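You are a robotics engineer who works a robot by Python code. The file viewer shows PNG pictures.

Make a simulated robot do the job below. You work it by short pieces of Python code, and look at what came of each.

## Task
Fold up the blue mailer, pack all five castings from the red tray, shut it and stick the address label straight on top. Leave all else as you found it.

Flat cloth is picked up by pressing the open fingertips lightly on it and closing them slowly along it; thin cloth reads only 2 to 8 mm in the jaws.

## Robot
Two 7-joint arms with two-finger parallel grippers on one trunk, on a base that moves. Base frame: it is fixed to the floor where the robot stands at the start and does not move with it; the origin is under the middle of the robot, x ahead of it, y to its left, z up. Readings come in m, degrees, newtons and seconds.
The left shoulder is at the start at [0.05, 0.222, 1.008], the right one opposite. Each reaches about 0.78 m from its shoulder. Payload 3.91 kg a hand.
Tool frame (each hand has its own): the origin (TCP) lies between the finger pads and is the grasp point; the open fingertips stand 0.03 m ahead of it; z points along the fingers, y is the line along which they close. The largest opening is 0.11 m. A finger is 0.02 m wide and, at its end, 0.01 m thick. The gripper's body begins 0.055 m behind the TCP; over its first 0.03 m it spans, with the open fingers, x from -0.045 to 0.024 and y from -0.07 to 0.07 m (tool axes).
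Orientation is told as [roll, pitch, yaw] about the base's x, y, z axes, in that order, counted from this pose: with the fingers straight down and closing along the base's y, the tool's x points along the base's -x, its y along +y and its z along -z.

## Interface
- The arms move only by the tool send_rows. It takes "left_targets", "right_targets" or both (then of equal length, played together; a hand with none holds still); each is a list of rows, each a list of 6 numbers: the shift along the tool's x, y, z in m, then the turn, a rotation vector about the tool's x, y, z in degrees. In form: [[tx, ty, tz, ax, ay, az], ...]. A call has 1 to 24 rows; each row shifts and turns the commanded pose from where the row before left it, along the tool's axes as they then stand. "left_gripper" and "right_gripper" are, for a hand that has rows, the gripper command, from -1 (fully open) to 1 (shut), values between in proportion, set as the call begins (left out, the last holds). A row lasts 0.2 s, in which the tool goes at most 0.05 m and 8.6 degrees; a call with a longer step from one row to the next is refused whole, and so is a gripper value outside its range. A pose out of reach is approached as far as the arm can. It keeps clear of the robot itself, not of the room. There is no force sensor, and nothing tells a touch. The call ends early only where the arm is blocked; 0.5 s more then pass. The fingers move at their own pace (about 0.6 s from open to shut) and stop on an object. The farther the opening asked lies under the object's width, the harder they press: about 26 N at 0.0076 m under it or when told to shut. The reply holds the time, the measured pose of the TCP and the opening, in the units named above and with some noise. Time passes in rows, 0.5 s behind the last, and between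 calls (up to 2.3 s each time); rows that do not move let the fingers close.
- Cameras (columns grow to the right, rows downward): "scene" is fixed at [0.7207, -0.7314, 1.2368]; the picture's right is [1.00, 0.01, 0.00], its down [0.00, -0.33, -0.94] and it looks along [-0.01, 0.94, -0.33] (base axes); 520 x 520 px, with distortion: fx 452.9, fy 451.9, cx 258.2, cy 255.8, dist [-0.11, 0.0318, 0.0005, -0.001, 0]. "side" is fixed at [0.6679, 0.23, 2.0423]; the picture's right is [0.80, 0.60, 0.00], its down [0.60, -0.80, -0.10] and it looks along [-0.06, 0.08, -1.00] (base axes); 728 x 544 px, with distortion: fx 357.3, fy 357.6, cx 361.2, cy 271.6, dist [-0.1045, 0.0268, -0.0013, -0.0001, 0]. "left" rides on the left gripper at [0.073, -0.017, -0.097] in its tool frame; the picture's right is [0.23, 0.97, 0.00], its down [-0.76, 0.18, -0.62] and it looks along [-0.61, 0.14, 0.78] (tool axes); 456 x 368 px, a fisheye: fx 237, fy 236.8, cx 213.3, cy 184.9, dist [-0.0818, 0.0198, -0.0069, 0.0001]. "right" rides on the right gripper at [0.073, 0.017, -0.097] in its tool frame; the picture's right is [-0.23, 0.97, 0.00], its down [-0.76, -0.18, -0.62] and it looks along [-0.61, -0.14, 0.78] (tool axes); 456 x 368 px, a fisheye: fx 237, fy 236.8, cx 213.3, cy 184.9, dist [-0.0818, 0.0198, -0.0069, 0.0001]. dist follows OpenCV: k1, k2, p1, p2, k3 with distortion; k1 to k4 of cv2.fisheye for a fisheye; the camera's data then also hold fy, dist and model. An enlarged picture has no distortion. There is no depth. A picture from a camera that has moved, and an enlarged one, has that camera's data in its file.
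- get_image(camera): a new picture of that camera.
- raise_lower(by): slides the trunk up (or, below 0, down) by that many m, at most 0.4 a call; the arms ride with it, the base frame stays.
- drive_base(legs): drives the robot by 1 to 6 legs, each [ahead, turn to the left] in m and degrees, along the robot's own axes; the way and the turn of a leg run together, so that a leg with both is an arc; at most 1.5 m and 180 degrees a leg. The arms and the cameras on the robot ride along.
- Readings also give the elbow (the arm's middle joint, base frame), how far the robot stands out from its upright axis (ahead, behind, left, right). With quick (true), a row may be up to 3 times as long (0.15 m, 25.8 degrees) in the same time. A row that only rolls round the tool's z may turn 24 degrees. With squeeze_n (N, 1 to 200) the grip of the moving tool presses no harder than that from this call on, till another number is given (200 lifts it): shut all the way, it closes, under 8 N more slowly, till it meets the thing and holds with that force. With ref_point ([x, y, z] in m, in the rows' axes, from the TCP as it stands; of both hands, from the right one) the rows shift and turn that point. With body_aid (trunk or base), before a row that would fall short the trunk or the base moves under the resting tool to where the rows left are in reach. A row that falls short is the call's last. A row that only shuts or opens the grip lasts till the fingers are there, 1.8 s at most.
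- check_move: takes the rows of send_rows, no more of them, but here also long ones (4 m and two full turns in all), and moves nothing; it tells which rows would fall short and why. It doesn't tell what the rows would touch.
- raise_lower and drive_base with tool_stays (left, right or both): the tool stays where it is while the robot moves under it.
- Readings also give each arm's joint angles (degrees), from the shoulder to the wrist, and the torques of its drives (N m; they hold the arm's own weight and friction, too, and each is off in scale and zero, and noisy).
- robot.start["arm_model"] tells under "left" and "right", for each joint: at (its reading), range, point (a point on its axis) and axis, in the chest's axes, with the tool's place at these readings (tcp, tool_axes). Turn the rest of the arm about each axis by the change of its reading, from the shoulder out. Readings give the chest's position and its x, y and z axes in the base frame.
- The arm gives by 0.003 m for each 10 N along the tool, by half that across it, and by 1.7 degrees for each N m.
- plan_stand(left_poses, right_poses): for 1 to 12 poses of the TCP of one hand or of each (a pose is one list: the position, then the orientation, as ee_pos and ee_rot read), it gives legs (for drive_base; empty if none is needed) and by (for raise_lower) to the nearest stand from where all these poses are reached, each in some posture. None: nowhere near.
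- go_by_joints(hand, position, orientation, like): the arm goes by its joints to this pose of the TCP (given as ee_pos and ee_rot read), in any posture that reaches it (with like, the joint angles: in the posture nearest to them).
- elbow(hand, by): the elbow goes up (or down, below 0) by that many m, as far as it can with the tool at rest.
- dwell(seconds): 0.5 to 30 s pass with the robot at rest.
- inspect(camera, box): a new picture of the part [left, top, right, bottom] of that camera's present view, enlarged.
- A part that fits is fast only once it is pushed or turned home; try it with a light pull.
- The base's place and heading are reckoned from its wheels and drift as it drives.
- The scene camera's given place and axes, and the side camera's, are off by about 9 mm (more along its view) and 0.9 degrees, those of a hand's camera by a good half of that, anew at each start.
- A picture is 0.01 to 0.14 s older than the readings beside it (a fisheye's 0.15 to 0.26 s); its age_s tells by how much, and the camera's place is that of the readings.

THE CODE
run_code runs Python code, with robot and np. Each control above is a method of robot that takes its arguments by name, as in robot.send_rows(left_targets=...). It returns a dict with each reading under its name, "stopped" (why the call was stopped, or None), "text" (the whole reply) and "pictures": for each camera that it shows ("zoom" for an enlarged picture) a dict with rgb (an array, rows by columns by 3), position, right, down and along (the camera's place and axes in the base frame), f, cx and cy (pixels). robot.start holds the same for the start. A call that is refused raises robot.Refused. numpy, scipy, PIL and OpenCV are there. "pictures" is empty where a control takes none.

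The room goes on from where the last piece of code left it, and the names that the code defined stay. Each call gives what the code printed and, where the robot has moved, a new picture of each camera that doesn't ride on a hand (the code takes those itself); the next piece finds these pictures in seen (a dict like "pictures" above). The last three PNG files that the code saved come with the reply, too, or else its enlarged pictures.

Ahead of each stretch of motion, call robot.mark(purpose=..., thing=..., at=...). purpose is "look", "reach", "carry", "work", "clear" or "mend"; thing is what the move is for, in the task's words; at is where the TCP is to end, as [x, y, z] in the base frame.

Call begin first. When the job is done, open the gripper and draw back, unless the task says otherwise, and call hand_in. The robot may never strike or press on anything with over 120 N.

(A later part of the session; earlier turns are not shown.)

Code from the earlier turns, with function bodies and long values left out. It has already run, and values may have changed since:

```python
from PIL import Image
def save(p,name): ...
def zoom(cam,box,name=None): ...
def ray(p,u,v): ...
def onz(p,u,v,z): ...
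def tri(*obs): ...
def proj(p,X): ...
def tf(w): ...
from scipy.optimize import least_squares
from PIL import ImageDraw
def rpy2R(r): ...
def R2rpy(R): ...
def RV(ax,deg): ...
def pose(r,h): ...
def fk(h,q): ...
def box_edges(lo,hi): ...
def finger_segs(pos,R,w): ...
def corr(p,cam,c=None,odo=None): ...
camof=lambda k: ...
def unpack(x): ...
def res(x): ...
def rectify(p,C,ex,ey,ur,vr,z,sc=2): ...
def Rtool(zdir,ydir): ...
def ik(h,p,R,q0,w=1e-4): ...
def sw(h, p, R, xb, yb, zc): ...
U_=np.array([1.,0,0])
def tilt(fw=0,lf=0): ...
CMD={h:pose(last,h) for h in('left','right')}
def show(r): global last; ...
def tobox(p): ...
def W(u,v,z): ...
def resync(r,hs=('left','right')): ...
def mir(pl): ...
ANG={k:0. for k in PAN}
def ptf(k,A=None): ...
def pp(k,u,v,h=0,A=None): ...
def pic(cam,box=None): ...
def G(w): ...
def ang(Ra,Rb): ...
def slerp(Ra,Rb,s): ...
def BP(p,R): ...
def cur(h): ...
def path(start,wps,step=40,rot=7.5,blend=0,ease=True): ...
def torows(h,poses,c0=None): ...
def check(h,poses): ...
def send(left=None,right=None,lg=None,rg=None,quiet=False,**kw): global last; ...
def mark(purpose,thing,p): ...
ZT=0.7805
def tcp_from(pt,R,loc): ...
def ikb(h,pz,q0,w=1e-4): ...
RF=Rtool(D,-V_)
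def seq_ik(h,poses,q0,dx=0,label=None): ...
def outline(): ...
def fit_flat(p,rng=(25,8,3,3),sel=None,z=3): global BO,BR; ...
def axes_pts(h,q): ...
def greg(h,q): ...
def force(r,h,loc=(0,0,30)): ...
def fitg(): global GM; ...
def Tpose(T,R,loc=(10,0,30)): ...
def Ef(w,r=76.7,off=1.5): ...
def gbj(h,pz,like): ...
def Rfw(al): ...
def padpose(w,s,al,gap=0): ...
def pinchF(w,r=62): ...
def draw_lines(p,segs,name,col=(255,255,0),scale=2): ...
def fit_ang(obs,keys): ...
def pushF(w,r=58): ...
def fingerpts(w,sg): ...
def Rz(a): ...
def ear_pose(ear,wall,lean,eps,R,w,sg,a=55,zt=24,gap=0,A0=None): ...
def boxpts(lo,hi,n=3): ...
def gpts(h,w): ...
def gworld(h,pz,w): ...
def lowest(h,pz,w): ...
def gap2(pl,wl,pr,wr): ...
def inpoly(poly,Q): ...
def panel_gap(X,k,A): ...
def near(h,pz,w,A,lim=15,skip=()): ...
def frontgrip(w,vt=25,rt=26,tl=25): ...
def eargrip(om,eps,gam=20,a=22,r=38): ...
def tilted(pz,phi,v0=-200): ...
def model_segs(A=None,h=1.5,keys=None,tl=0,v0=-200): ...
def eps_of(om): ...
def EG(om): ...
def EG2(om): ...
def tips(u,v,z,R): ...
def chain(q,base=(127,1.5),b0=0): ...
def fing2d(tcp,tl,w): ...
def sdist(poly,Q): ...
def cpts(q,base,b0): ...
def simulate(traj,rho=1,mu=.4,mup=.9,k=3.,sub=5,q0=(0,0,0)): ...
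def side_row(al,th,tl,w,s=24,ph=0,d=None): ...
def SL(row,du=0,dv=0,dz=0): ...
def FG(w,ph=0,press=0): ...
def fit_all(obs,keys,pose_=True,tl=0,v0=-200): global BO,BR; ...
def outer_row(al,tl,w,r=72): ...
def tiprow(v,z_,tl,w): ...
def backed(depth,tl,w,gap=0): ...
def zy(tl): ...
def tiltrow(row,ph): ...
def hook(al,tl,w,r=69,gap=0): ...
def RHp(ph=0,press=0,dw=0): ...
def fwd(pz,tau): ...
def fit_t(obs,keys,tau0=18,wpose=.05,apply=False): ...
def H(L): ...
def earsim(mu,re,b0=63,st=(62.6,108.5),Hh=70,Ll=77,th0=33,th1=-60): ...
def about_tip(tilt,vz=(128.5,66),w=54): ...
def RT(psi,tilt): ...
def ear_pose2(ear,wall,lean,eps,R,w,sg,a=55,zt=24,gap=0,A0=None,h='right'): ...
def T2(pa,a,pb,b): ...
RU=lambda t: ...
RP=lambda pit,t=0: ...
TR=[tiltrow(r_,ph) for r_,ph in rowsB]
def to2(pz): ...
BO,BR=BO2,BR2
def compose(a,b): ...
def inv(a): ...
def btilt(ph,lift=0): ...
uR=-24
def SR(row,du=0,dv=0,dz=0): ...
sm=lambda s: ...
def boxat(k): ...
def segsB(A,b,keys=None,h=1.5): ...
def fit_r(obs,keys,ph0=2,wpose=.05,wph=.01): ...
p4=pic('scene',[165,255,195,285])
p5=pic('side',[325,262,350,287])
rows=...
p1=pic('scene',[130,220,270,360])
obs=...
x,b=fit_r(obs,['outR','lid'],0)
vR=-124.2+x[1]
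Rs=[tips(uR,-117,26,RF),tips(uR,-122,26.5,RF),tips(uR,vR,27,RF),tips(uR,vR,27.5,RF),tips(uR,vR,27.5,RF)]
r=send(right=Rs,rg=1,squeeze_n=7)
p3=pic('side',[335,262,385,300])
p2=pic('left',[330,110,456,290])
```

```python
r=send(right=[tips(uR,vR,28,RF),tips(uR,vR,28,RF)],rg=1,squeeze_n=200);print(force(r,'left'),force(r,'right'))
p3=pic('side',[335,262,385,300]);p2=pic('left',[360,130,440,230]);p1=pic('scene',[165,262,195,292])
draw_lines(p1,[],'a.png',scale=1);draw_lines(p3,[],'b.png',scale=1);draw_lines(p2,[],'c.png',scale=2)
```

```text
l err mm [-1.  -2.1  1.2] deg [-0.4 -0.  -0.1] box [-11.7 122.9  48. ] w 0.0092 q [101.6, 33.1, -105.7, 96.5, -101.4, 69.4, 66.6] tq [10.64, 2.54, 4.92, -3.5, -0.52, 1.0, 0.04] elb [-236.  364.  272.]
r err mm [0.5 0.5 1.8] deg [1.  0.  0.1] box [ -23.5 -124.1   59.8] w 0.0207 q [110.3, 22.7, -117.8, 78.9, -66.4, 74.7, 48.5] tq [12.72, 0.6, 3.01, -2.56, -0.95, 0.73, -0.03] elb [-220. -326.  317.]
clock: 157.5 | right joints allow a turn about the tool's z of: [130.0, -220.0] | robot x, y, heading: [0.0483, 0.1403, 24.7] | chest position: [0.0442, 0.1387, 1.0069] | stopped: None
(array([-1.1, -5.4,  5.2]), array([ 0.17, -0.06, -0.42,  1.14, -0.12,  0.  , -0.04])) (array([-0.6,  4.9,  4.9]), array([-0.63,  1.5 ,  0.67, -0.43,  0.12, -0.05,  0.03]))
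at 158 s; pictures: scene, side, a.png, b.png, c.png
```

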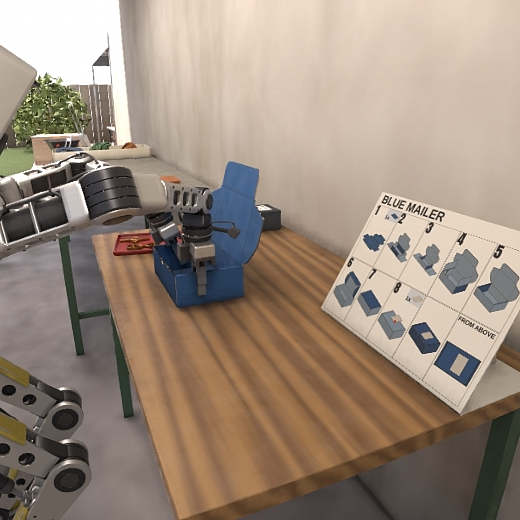

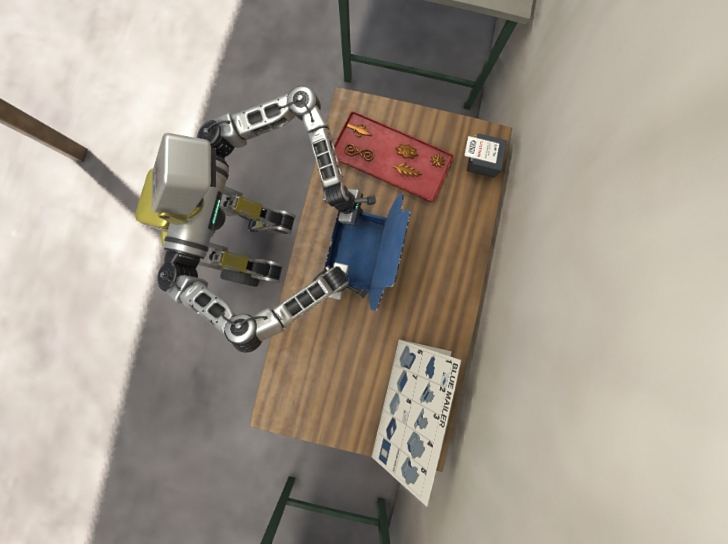

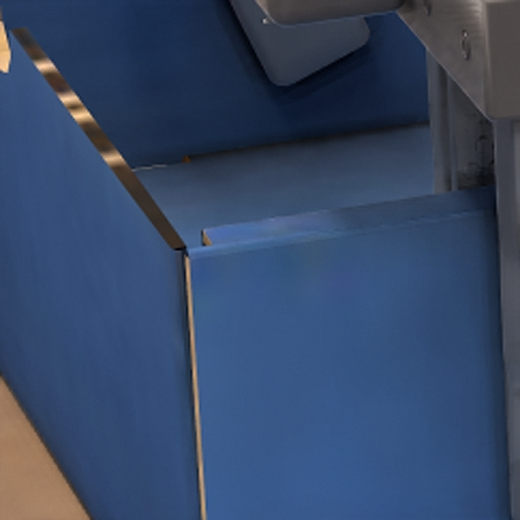

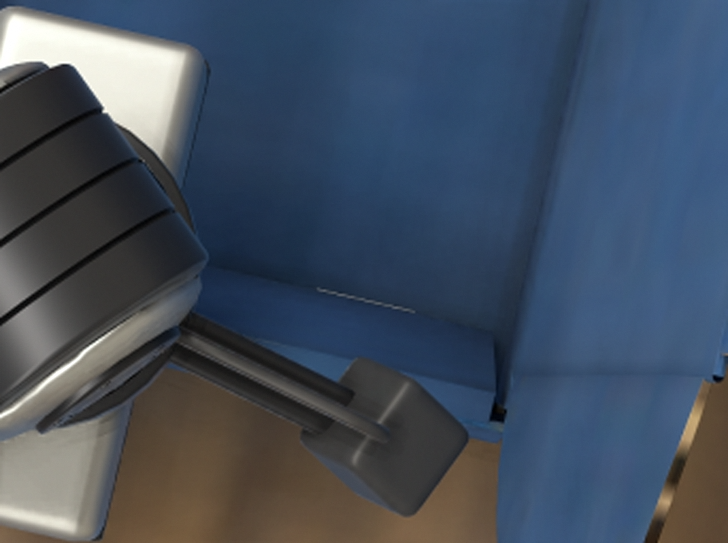

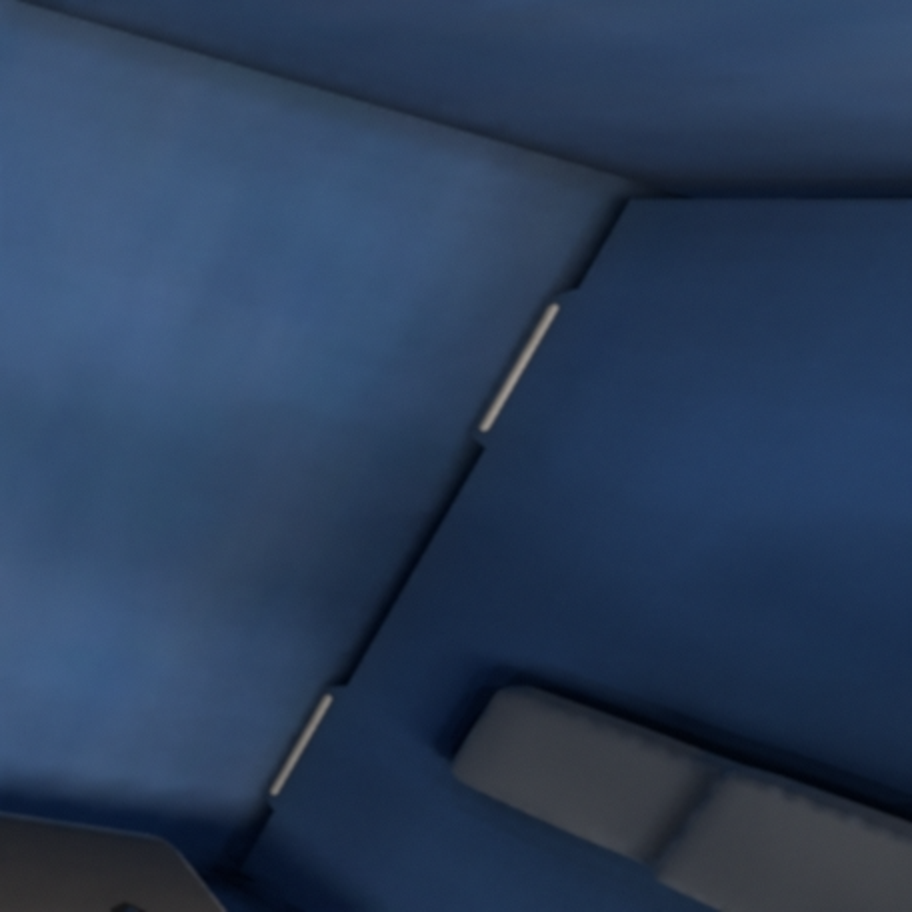

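```python
r=send(right=[SR(about_tip(t,(133.8,28.5),20.7)) for t in (3,6,9.5)]);print(force(r,'left'),force(r,'right'))
pr,Rr=pose(r,'right');tp=tobox(pr)+30*(BR.T@Rr)[:,2];wnow=r['right_width']*1000;print(tp,wnow)
p2=pic('left',[360,130,440,230]);draw_lines(p2,[],'a.png',scale=1)
```

```text
l err mm [-0.4 -3.2  2.3] deg [ 0.  -0.2 -0.1] box [-11.2 121.9  49.1] w 0.0092 q [101.7, 32.9, -105.8, 96.4, -101.5, 69.7, 66.6] tq [10.33, 2.83, 5.56, -2.91, -0.31, 0.45, 0.05] elb [-237.  366.  274.]
r err mm [ 0.9  1.3 -2.2] deg [-2.   0.2  0.2] box [ -23.1 -127.2   57.6] w 0.0151 q [108.7, 27.4, -115.6, 80.5, -64.9, 71.6, 45.6] tq [15.03, 0.59, 5.61, -2.97, 0.02, -0.48, -0.04] elb [-230. -347.  305.]
clock: 158.7 | right joints allow a turn about the tool's z of: [140.0, -220.0] | robot x, y, heading: [0.0482, 0.1403, 24.7] | chest position: [0.0441, 0.139, 1.0068] | stopped: None
(array([-1.5, -3.3,  5.7]), array([ 0.33, -1.26, -0.66,  0.93, -0.19,  0.11, -0.05])) (array([-1.4, -0.2,  0.2]), array([-0.63, -0.42,  1.37,  0.23, -0.16,  0.09,  0.03]))
[ -23.2271 -123.3119   27.8568] 15.100000000000001
at 159 s; pictures: scene, side, a.png
```

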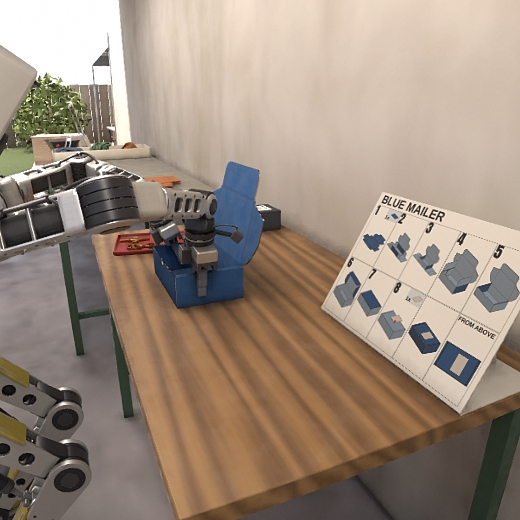

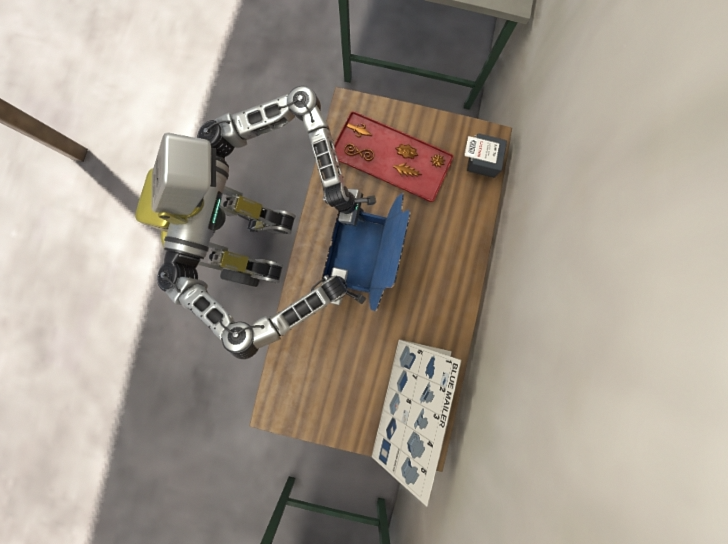

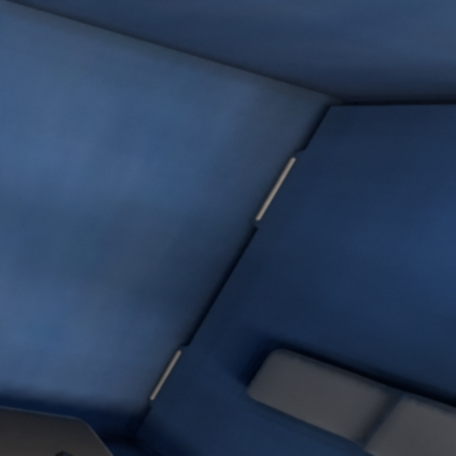

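```python
RUr=lambda t:RV(U_,t)@RF
r=send(right=[tips(uR,-123.3,29,RUr(7.5)),tips(uR,-123.3,26,RUr(3.5)),tips(uR,-123.4,19,RUr(0)),tips(uR,-123.6,13,RUr(0))],rg=G(20));print(force(r,'right'))
r=send(right=[tips(uR,-125.5,13.5,RUr(0)),tips(uR,-126,13.5,RUr(.5))],rg=1);print(force(r,'left'),force(r,'right'))
p2=pic('left',[360,130,440,230]);draw_lines(p2,[],'a.png',scale=2);p3=pic('side',[335,262,385,300]);draw_lines(p3,[],'b.png',scale=1)
```

```text
l err mm [-1.3 -0.6  2. ] deg [ 0.  -0.2  0. ] box [-12.  124.5  48.8] w 0.0092 q [101.6, 33.0, -105.8, 96.4, -101.5, 69.6, 66.6] tq [10.31, 2.18, 6.07, -2.45, -0.16, 0.14, 0.02] elb [-238.  364.  273.]
r err mm [0.2 1.7 1.2] deg [0.7 0.  0.1] box [ -23.8 -121.9   44.2] w 0.021 q [108.6, 22.2, -118.2, 78.7, -67.8, 73.5, 49.2] tq [11.79, 0.98, 2.88, -2.13, -0.62, 0.46, -0.09] elb [-219. -324.  307.]
clock: 159.9 | right joints allow a turn about the tool's z of: [130.0, -220.0] | robot x, y, heading: [0.0482, 0.1403, 24.7] | chest position: [0.0439, 0.1389, 1.0069] | stopped: None
(array([-0.4,  3.5,  6.8]), array([-0.54,  0.54,  0.74, -0.34,  0.02,  0.01,  0.09]))
l err mm [-1.3 -0.   2. ] deg [ 0.  -0.2  0. ] box [-12.1 125.   48.8] w 0.0092 q [101.7, 33.1, -105.8, 96.5, -101.5, 69.7, 66.5] tq [10.27, 1.78, 6.38, -2.02, -0.17, -0.21, 0.04] elb [-238.  364.  273.]
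r err mm [0.2 0.1 0.7] deg [-0.4 -0.1 -0. ] box [ -23.8 -126.1   44.2] w 0.0087 q [108.7, 22.6, -118.4, 79.0, -68.1, 73.8, 49.1] tq [12.44, -0.84, 3.66, -2.01, -0.16, 0.1, 0.03] elb [-218. -326.  303.]
clock: 160.8 | right joints allow a turn about the tool's z of: [130.0, -220.0] | robot x, y, heading: [0.0483, 0.1403, 24.7] | chest position: [0.0439, 0.1388, 1.0069] | stopped: None
(array([-2. , -0.3,  5.8]), array([ 0.41, -1.5 , -0.72,  0.56, -0.16,  0.12, -0.04])) (array([0.1, 0.7, 5.6]), array([-0.76,  1.29,  1.15, -0.04,  0.03, -0.02, -0.03]))
at 161 s; pictures: scene, side, a.png, b.png
```

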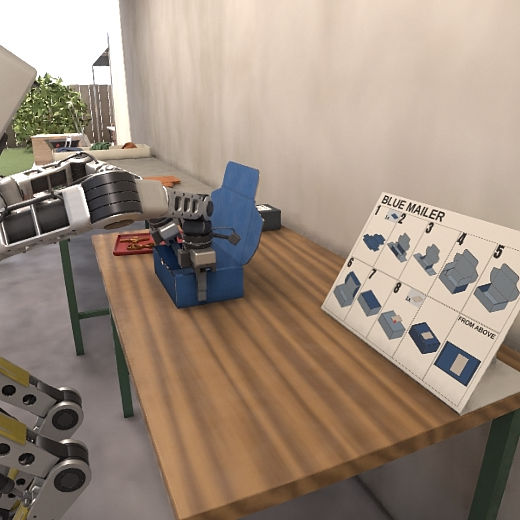

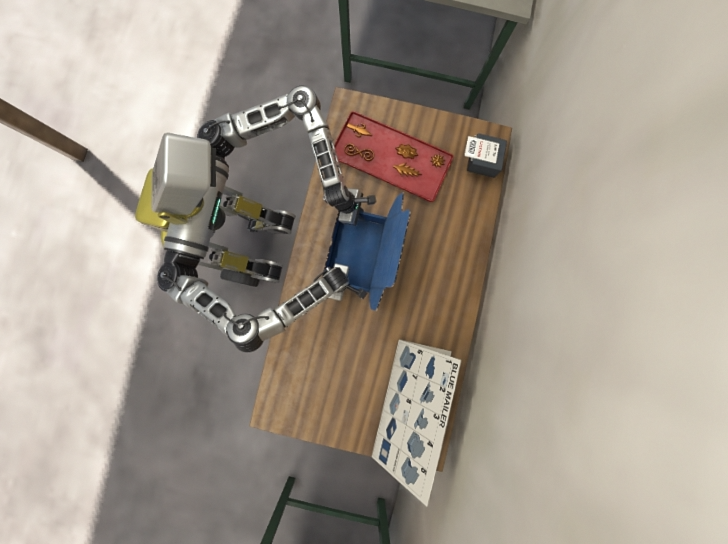

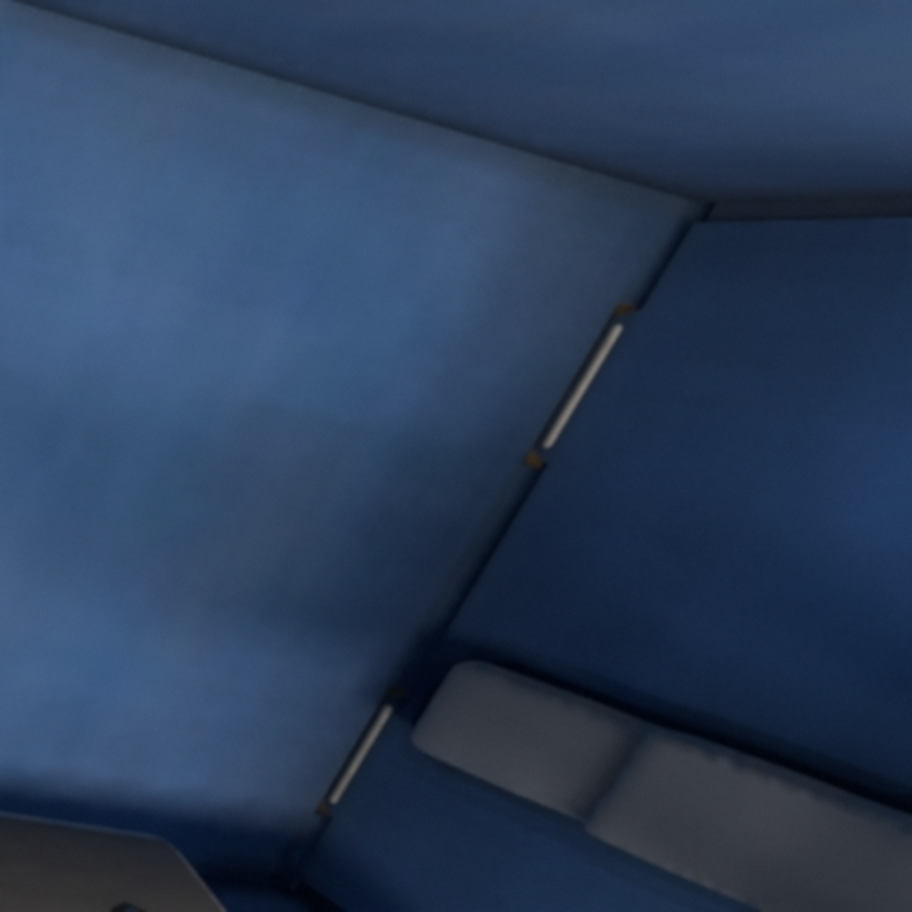

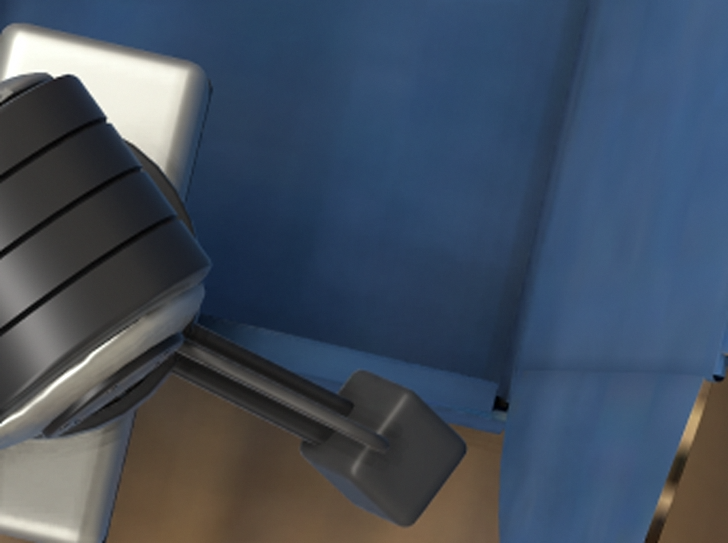

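```python
vR=-125.9
Rs=[tips(uR,vR,13.5,RP(0)),tips(-17,vR,14,RP(6)),tips(-8,vR,15,RP(13.5)),tips(2,vR,15.5,RP(20)),tips(7,vR,12,RP(22)),tips(8,vR,6,RP(22)),tips(8,vR,0,RP(22))]
check('right',Rs)
mark('work','top of the right side wall of the blue mailer',Rs[-1][0])
r=send(right=Rs,rg=1,squeeze_n=5);print(force(r,'left'),force(r,'right'))
p2=pic('left',[360,130,440,230]);draw_lines(p2,[],'a.png',scale=2);p3=pic('right',[20,130,120,230]);draw_lines(p3,[],'b.png',scale=2)
```

```text
check right every row is in reach
l err mm [-0.7  0.5  1.6] deg [ 0.2 -0.1  0.8] box [-11.4 125.5  48.4] w 0.0092 q [101.4, 32.8, -106.0, 95.9, -101.6, 69.7, 67.0] tq [10.62, 0.55, 6.73, -0.2, 0.36, 0.01, -0.18] elb [-234.  364.  275.]
r err mm [-4.5  2.4 12.3] deg [0.1 0.8 0.4] box [  -7.7 -123.5   40.1] w 0.0096 q [113.5, 25.4, -125.0, 93.8, -89.8, 55.8, 67.5] tq [3.75, -1.3, -0.49, -3.08, -0.83, -0.53, 0.06] elb [-231. -343.  329.]
clock: 162.7 | right joints allow a turn about the tool's z of: [100.0, -240.0] | robot x, y, heading: [0.0482, 0.1403, 24.7] | chest position: [0.0449, 0.1396, 1.0079] | stopped: None
(array([2.3, 0.3, 3.5]), array([ 0.37, -0.88, -0.54, -0.02, -0.05,  0.06,  0.18])) (array([-13.1,  -1.2,  25.8]), array([-0.39,  1.46,  0.54, -0.17,  0.1 , -0.08, -0.06]))
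at 163 s; pictures: scene, side, a.png, b.png
```

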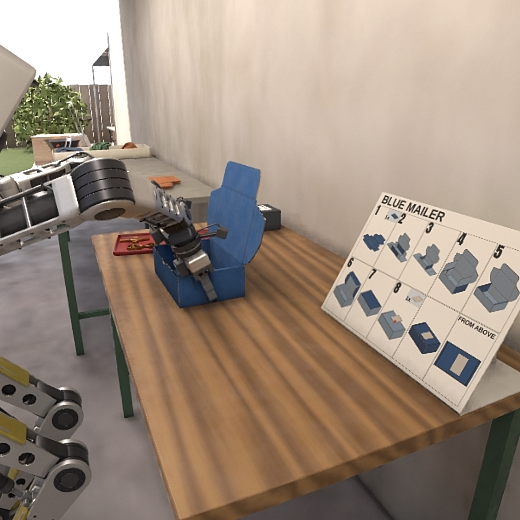

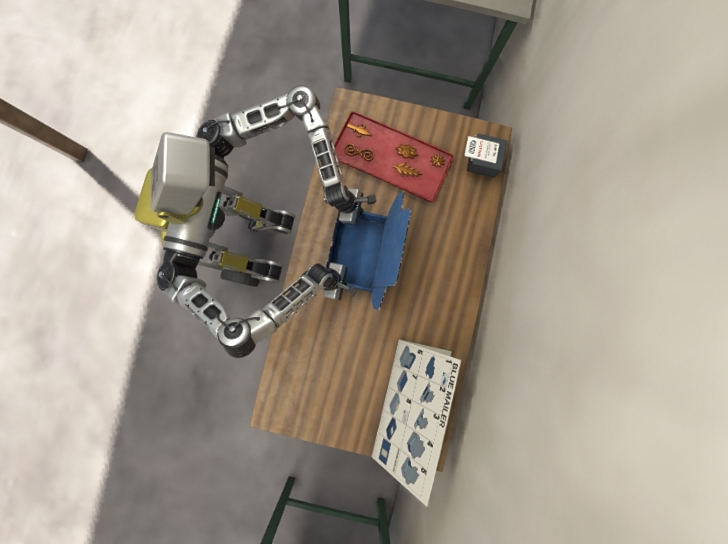

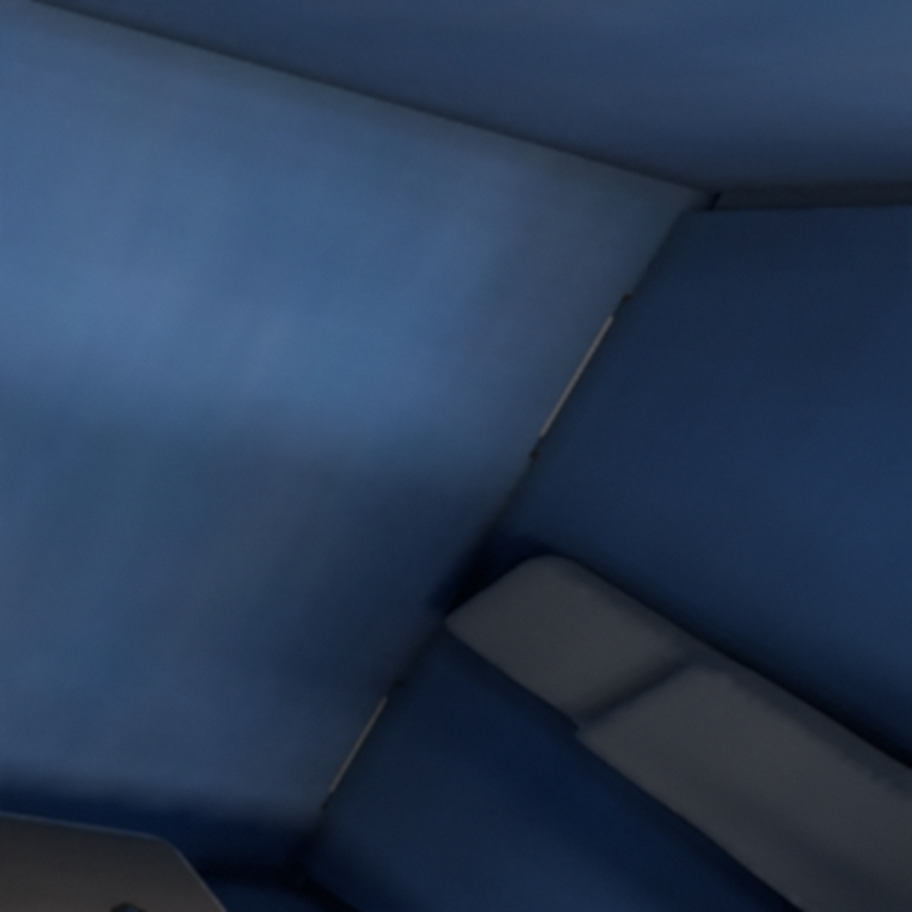

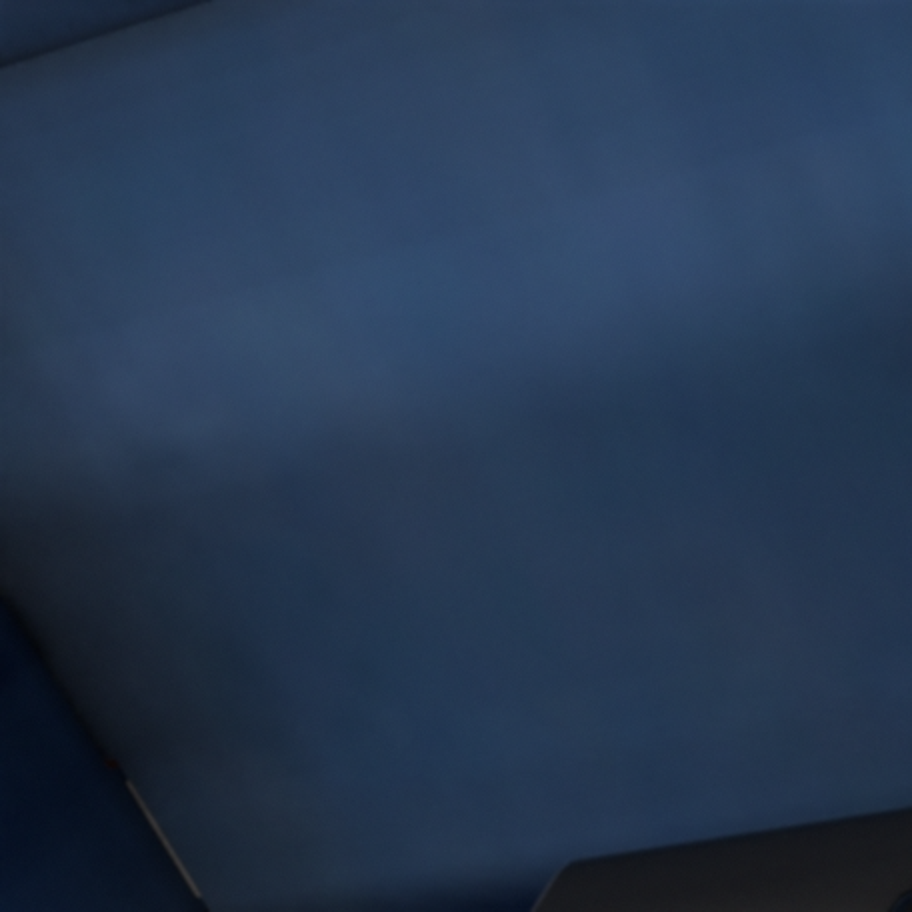

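```python
mark('clear','right side wall of the blue mailer',tips(4,-124.5,24,RP(22))[0])
r=send(right=[tips(4,-124.5,13,RP(22)),tips(2,-124.5,24,RP(22))],rg=G(36),squeeze_n=200)
p2=pic('left',[360,130,440,230]);draw_lines(p2,[],'a.png',scale=2)
p3=pic('side',[300,200,420,320]);draw_lines(p3,model_segs(dict(ANG,outR=90,topR=90,inR=90)),'b.png',scale=2)
p4=pic('side',[325,105,460,210]);draw_lines(p4,[],'c.png',scale=2)
```

```text
l err mm [-0.7  0.1  1.6] deg [ 0.  -0.1  0.2] box [-11.4 125.2  48.4] w 0.0092 q [101.5, 33.2, -105.9, 96.4, -101.6, 69.5, 66.6] tq [9.9, 0.7, 6.57, -1.42, 0.03, -0.47, -0.01] elb [-238.  366.  273.]
r err mm [-0.6  0.3  0.2] deg [-0.1  0.4 -0.1] box [  -9.8 -124.2   52. ] w 0.0361 q [115.3, 26.0, -124.4, 95.6, -89.8, 57.3, 68.8] tq [13.28, -0.44, 5.11, -2.07, -0.4, -0.17, -0.02] elb [-238. -344.  335.]
clock: 163.5 | right joints allow a turn about the tool's z of: [100.0, -240.0] | robot x, y, heading: [0.0483, 0.1403, 24.7] | chest position: [0.0451, 0.1401, 1.0086] | stopped: None
at 164 s; pictures: scene, side, a.png, b.png, c.png
```

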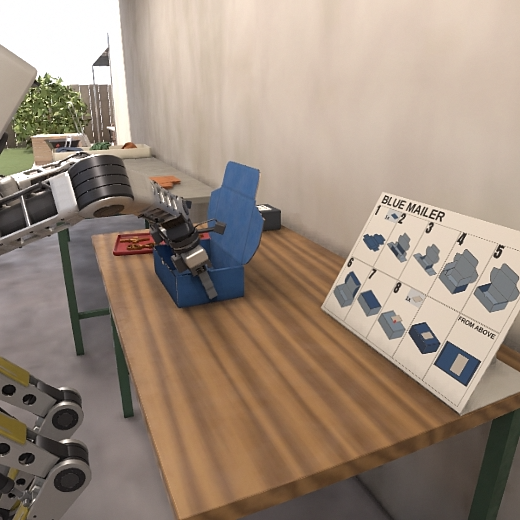

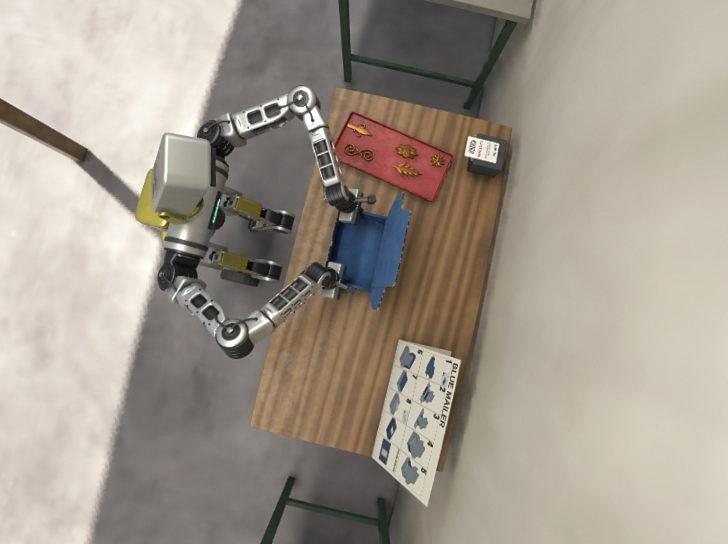

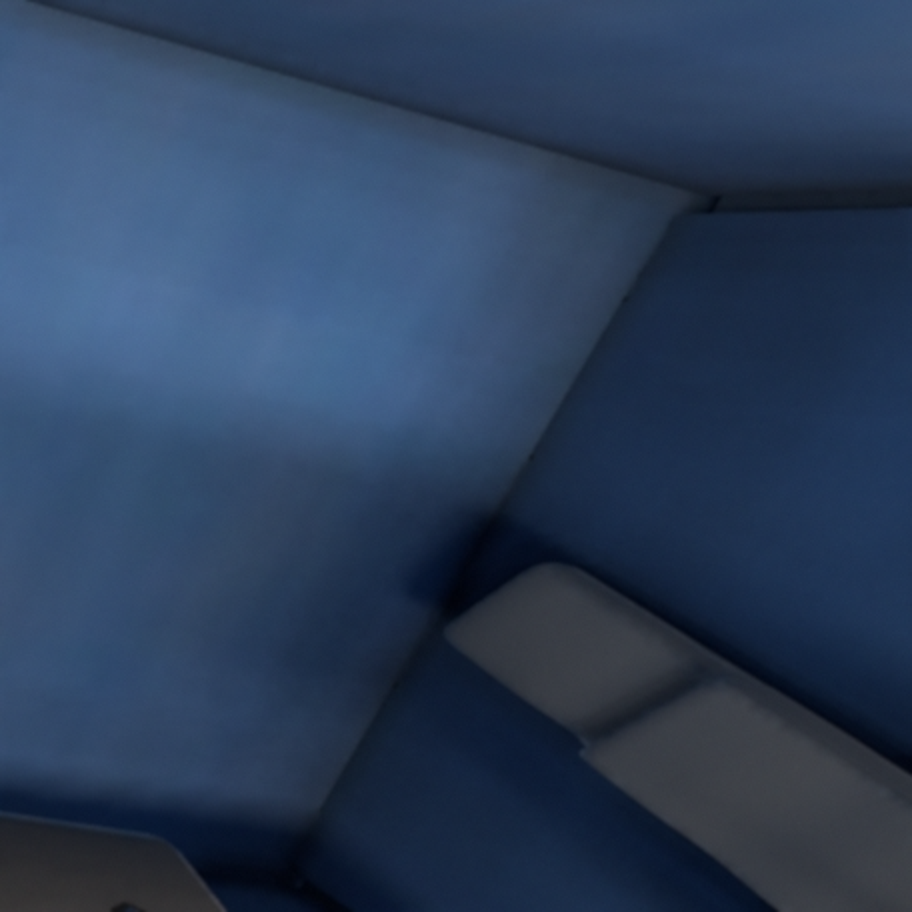

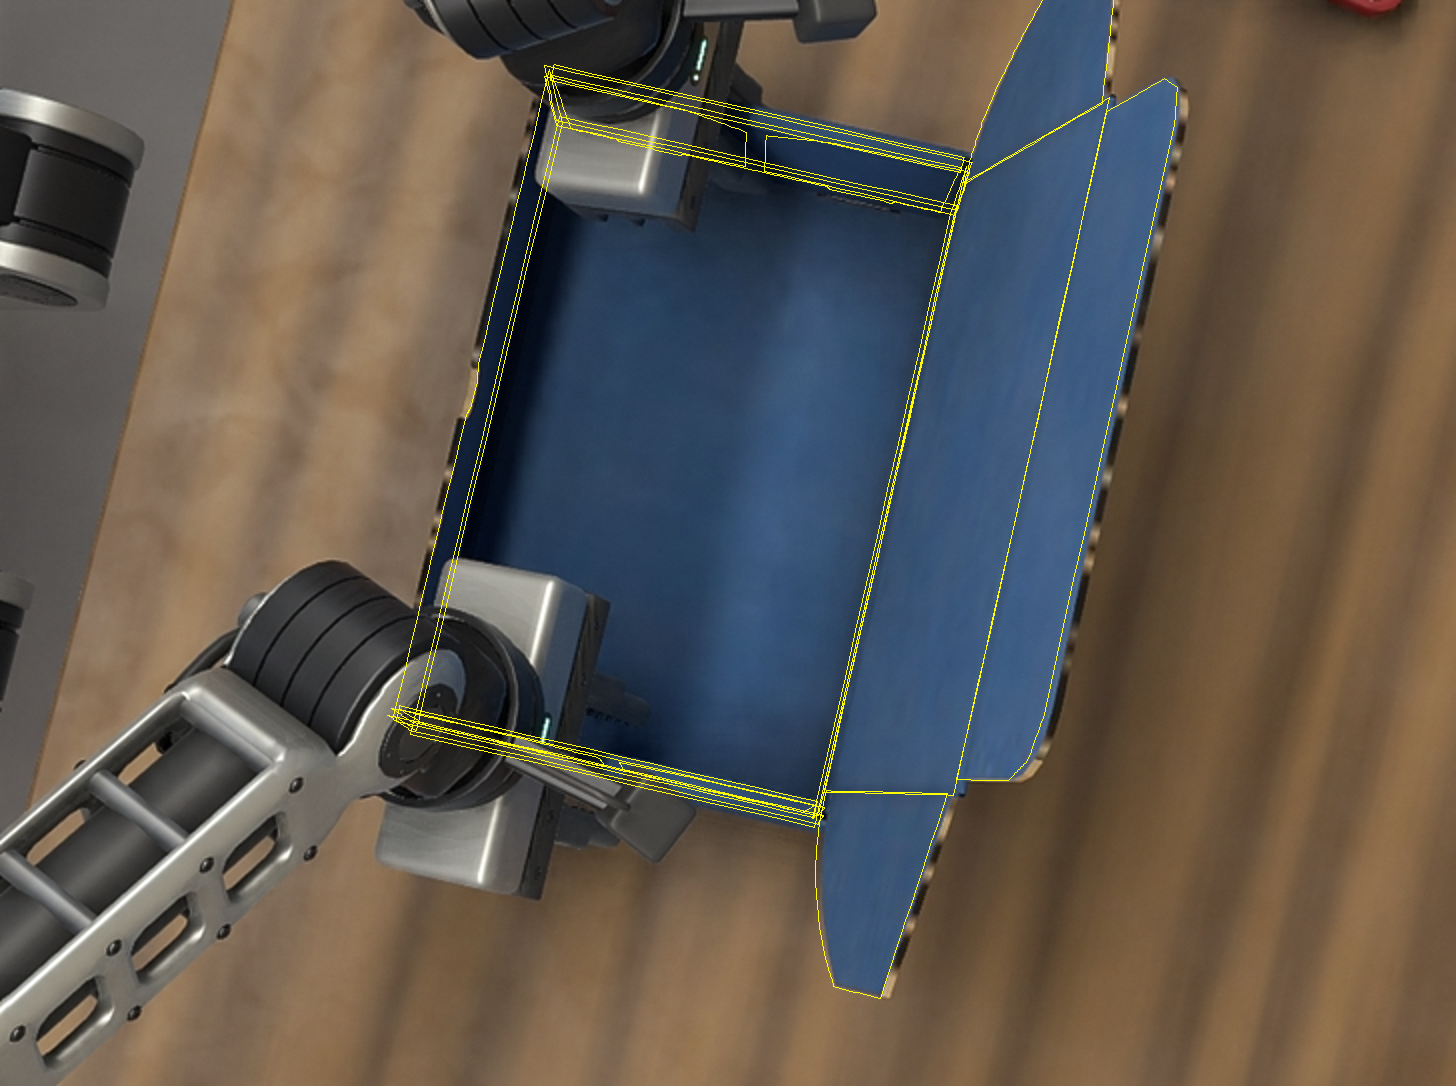

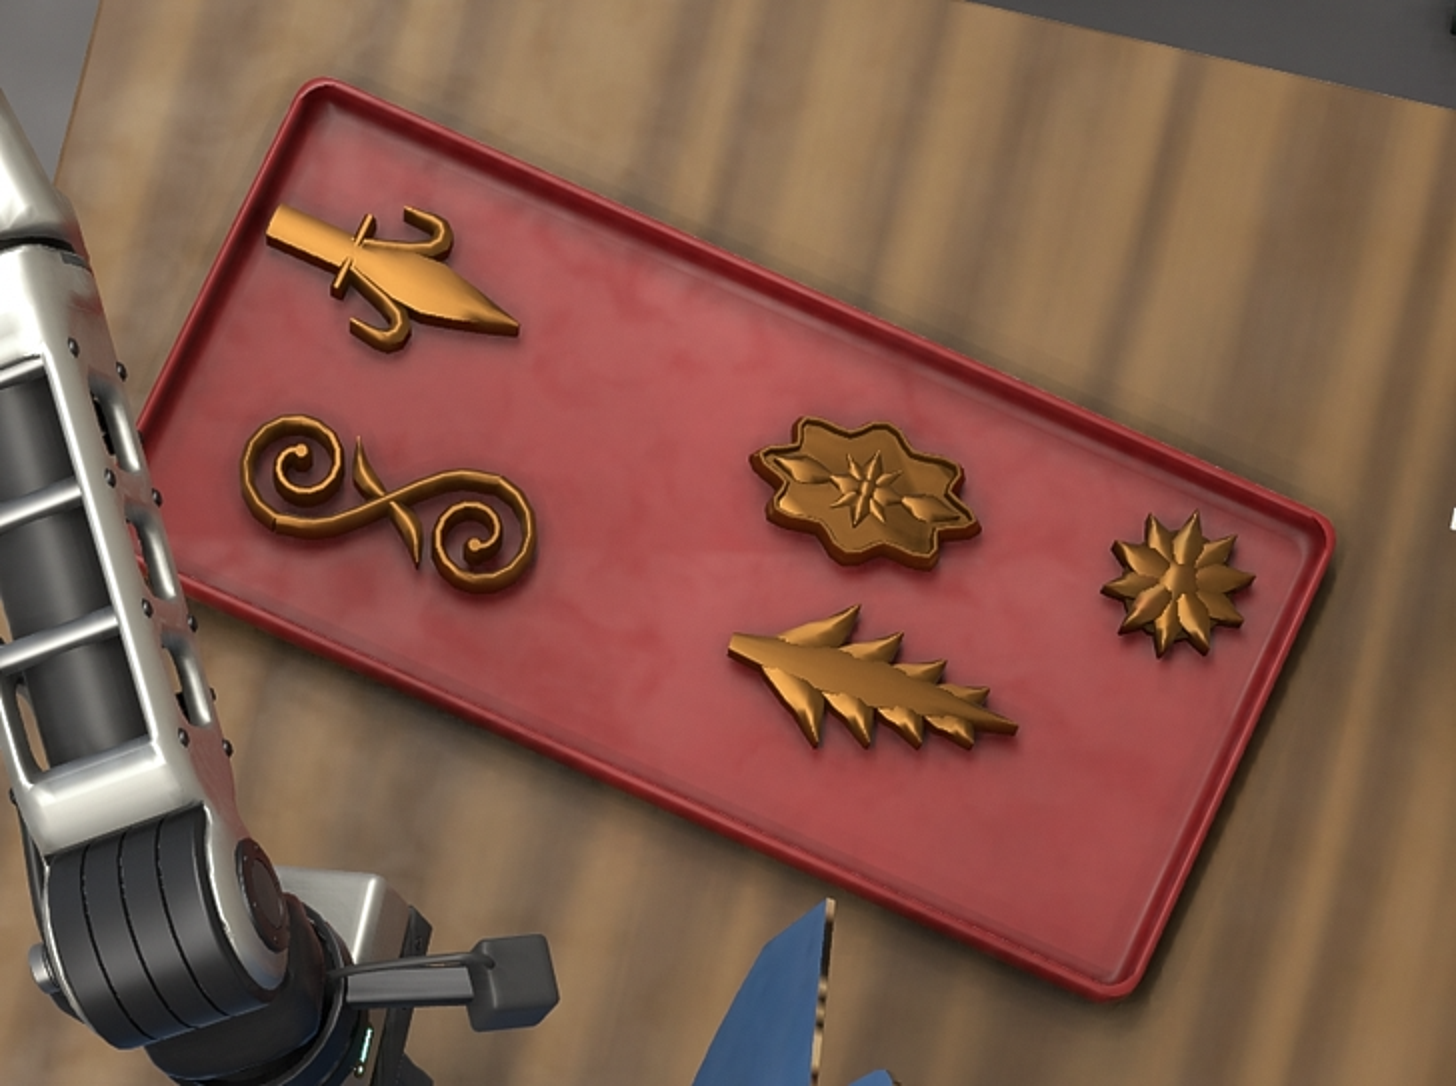

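```python
import cv2
ANG.update(outR=90,topR=90,inR=90,efR=90,ebR=90)
pT=p4
rgb=np.asarray(pT['rgb']).astype(np.uint8);big=cv2.resize(rgb,None,fx=2,fy=2,interpolation=cv2.INTER_CUBIC).astype(float)
Rr,Gg,Bb=big[...,0],big[...,1],big[...,2]
m=((Gg-Bb)>0.16*Rr+4)&(Rr>Gg)
poly=np.array([(320,105),(1305,535),(1115,970),(160,545)],np.int32);mm=np.zeros(m.shape,np.uint8);cv2.fillPoly(mm,[poly],1)
m=(m&(mm>0)).astype(np.uint8);m=cv2.morphologyEx(m,cv2.MORPH_CLOSE,np.ones((3,3),np.uint8))
cs,_=cv2.findContours(m,cv2.RETR_EXTERNAL,cv2.CHAIN_APPROX_NONE);cs=sorted(cs,key=lambda c:-cv2.contourArea(c))[:5]
CAST={}
for c in cs:
    px=c[:,0,:].astype(float);X=np.array([tobox(onz(pT,(a+.5)/2-.5,(b+.5)/2-.5,ZT+.008)) for a,b in px])[:,:2]
    cx,cy=px.mean(0);nm=min([('spear',390,280),('scroll',390,500),('plaque',865,490),('leaf',870,680),('star',1180,585)],key=lambda q:np.hypot(q[1]-cx,q[2]-cy))[0]
    CAST[nm]=X;rc=cv2.minAreaRect(X.astype(np.float32));print(nm,np.round(rc[0],1),np.round(rc[1],1),round(rc[2],1))
TRAY=np.array([tobox(onz(pT,a/2,b/2,ZT+.015))[:2] for a,b in [(312,72),(1342,524),(1125,1006),(92,560)]]);print(TRAY)
def plan_img(name,polys,extra=(),lim=(-200,300,220,540),s=3):
    Wd=int((lim[3]-lim[2])*s);Hh=int((lim[1]-lim[0])*s);im=Image.new('RGB',(Wd,Hh),(255,255,255));d=ImageDraw.Draw(im)
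    f=lambda X:[((lim[3]-v)*s,(lim[1]-u)*s) for u,v in X]
    for u in range(int(lim[0]//20*20),int(lim[1])+1,20): d.line(f([(u,lim[2]),(u,lim[3])]),fill=(225,225,225));d.text(f([(u,lim[3])])[0],str(u),fill=(0,0,0))
    for v in range(int(lim[2]//20*20),int(lim[3])+1,20): d.line(f([(lim[0],v),(lim[1],v)]),fill=(225,225,225));d.text(f([(lim[1],v)])[0],str(v),fill=(0,0,0))
    for X in polys: d.line(f(list(X)+[X[0]]),fill=(150,90,0),width=2)
    for X in extra: d.line(f(list(X)+[X[0]]),fill=(0,0,255),width=2)
    im.save(name)
plan_img('a.png',list(CAST.values())+[TRAY],lim=(-190,290,230,530),s=2.6)
ps=pic('scene',[105,220,195,265]);draw_lines(ps,[],'b.png',scale=2)
```

```text
plaque [100.8 406.3] [55.1 84.6] 70.3
leaf [118.3 338.9] [105.2  52.1] 11.8
scroll [-69.5 362.9] [ 45.6 113.1] 85.2
spear [-86.8 450.3] [53.3 92.8] 53.7
star [220.4 399.1] [52.9 52. ] 50.8
[[-132.8549  514.5713]
 [ 273.3213  430.1374]
 [ 233.1057  235.8817]
 [-168.7056  314.3452]]
at 164 s; pictures: a.png, b.png
```

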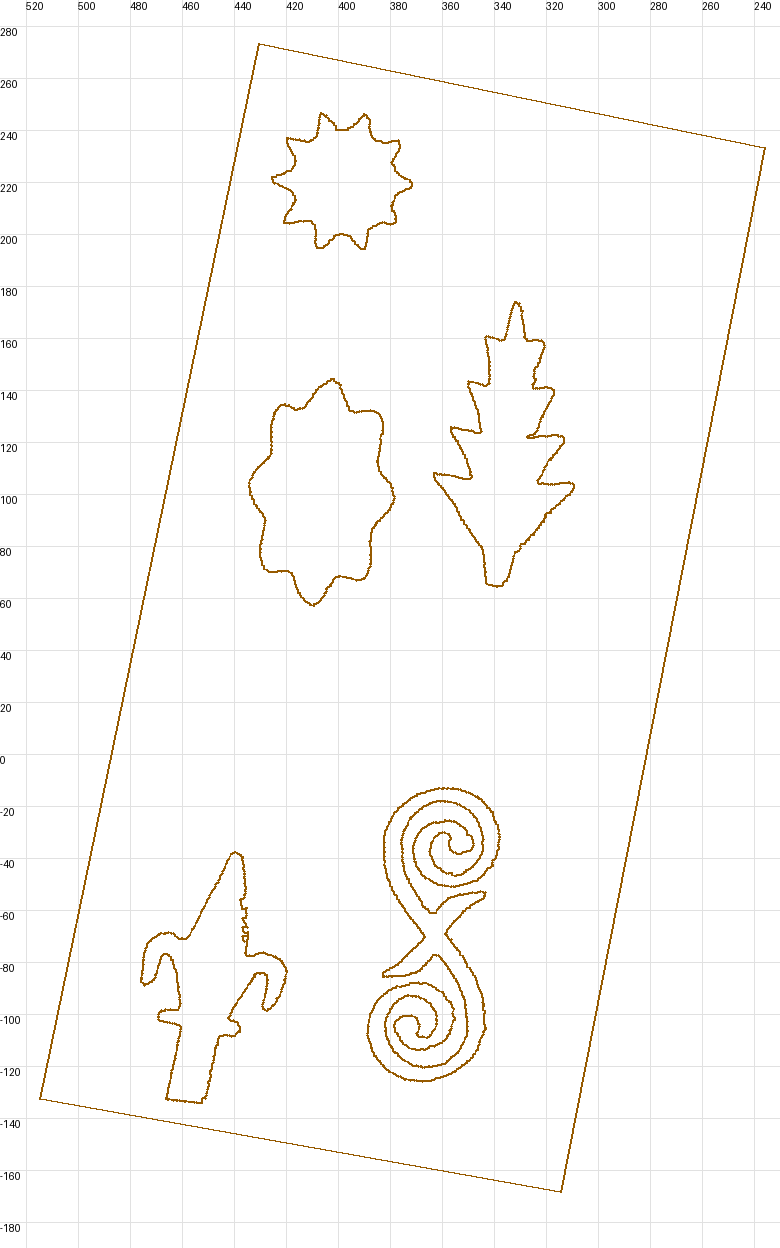

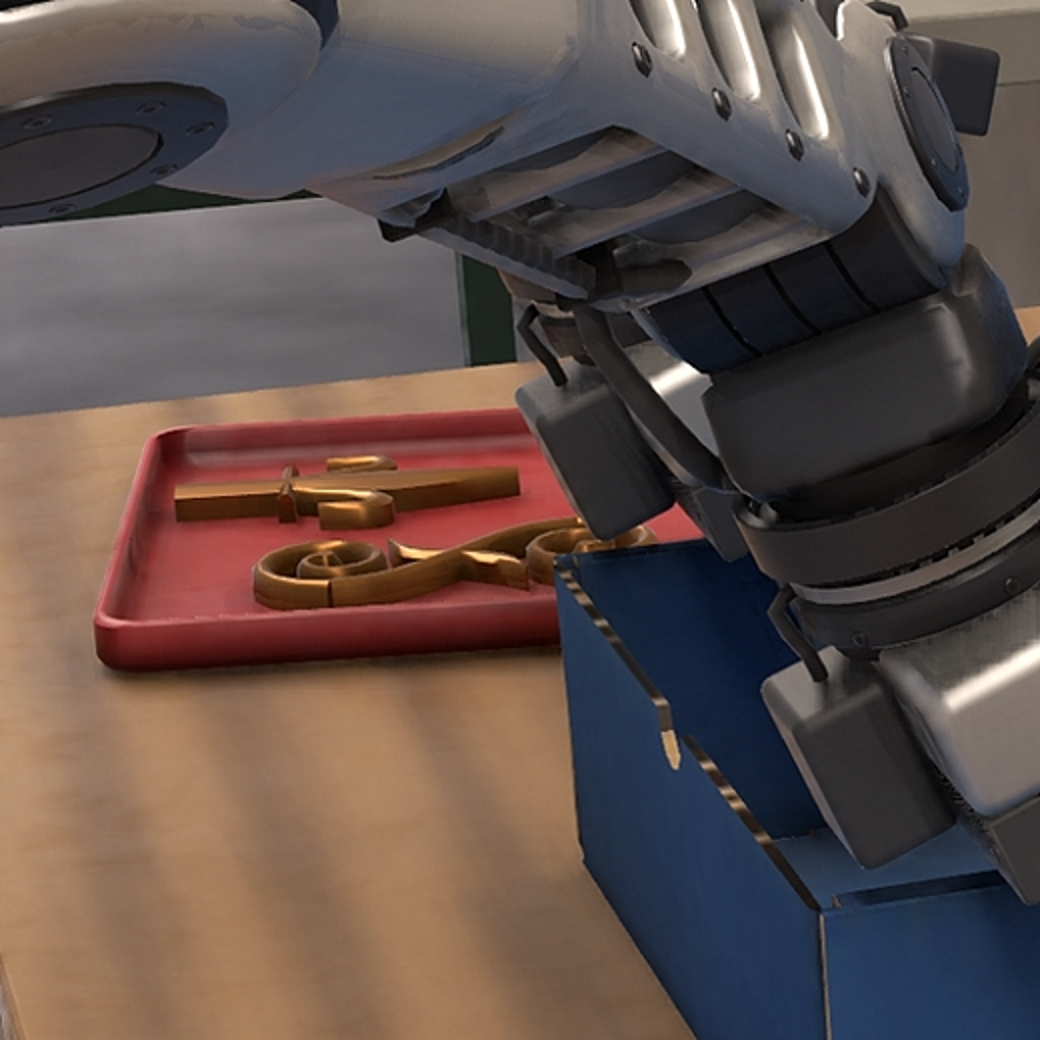

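```python
import inspect as _i
print(CMD)
print(BO,BR)
print(ANG)
print({k:np.round(np.array(v).mean(0),1) for k,v in CAST.items()})
```

```text
{'left': (array([0.4744, 0.4781, 0.8273]), array([[ 0.844 ,  0.4121,  0.3433],
       [ 0.3839, -0.9111,  0.15  ],
       [ 0.3746,  0.0052, -0.9272]])), 'right': (array([0.5786, 0.2513, 0.8323]), array([[ 0.8448,  0.4121,  0.3413],
       [ 0.3821, -0.9111,  0.1544],
       [ 0.3746,  0.    , -0.9272]]))}
[0.5357 0.3685 0.7805] [[ 0.9111 -0.4121  0.    ]
 [ 0.4121  0.9111  0.    ]
 [ 0.      0.      1.    ]]
{'base': 0.0, 'front': 89.49843052635701, 'back': 89.34910512723266, 'lid': -13.289115823474726, 'tuck': 0.0, 'efL': 90, 'ebL': 90, 'outL': 90, 'topL': 90, 'inL': 90, 'flL': 0.0, 'efR': 90, 'ebR': 90, 'outR': 90, 'topR': 90, 'inR': 90, 'flR': 0}
{'plaque': array([101.1, 406.1]), 'leaf': array([119.3, 335. ]), 'scroll': array([-69.5, 363. ]), 'spear': array([-87.2, 448.4]), 'star': array([220.3, 398.8])}
at 164 s; pictures: none, as the robot has not moved
```

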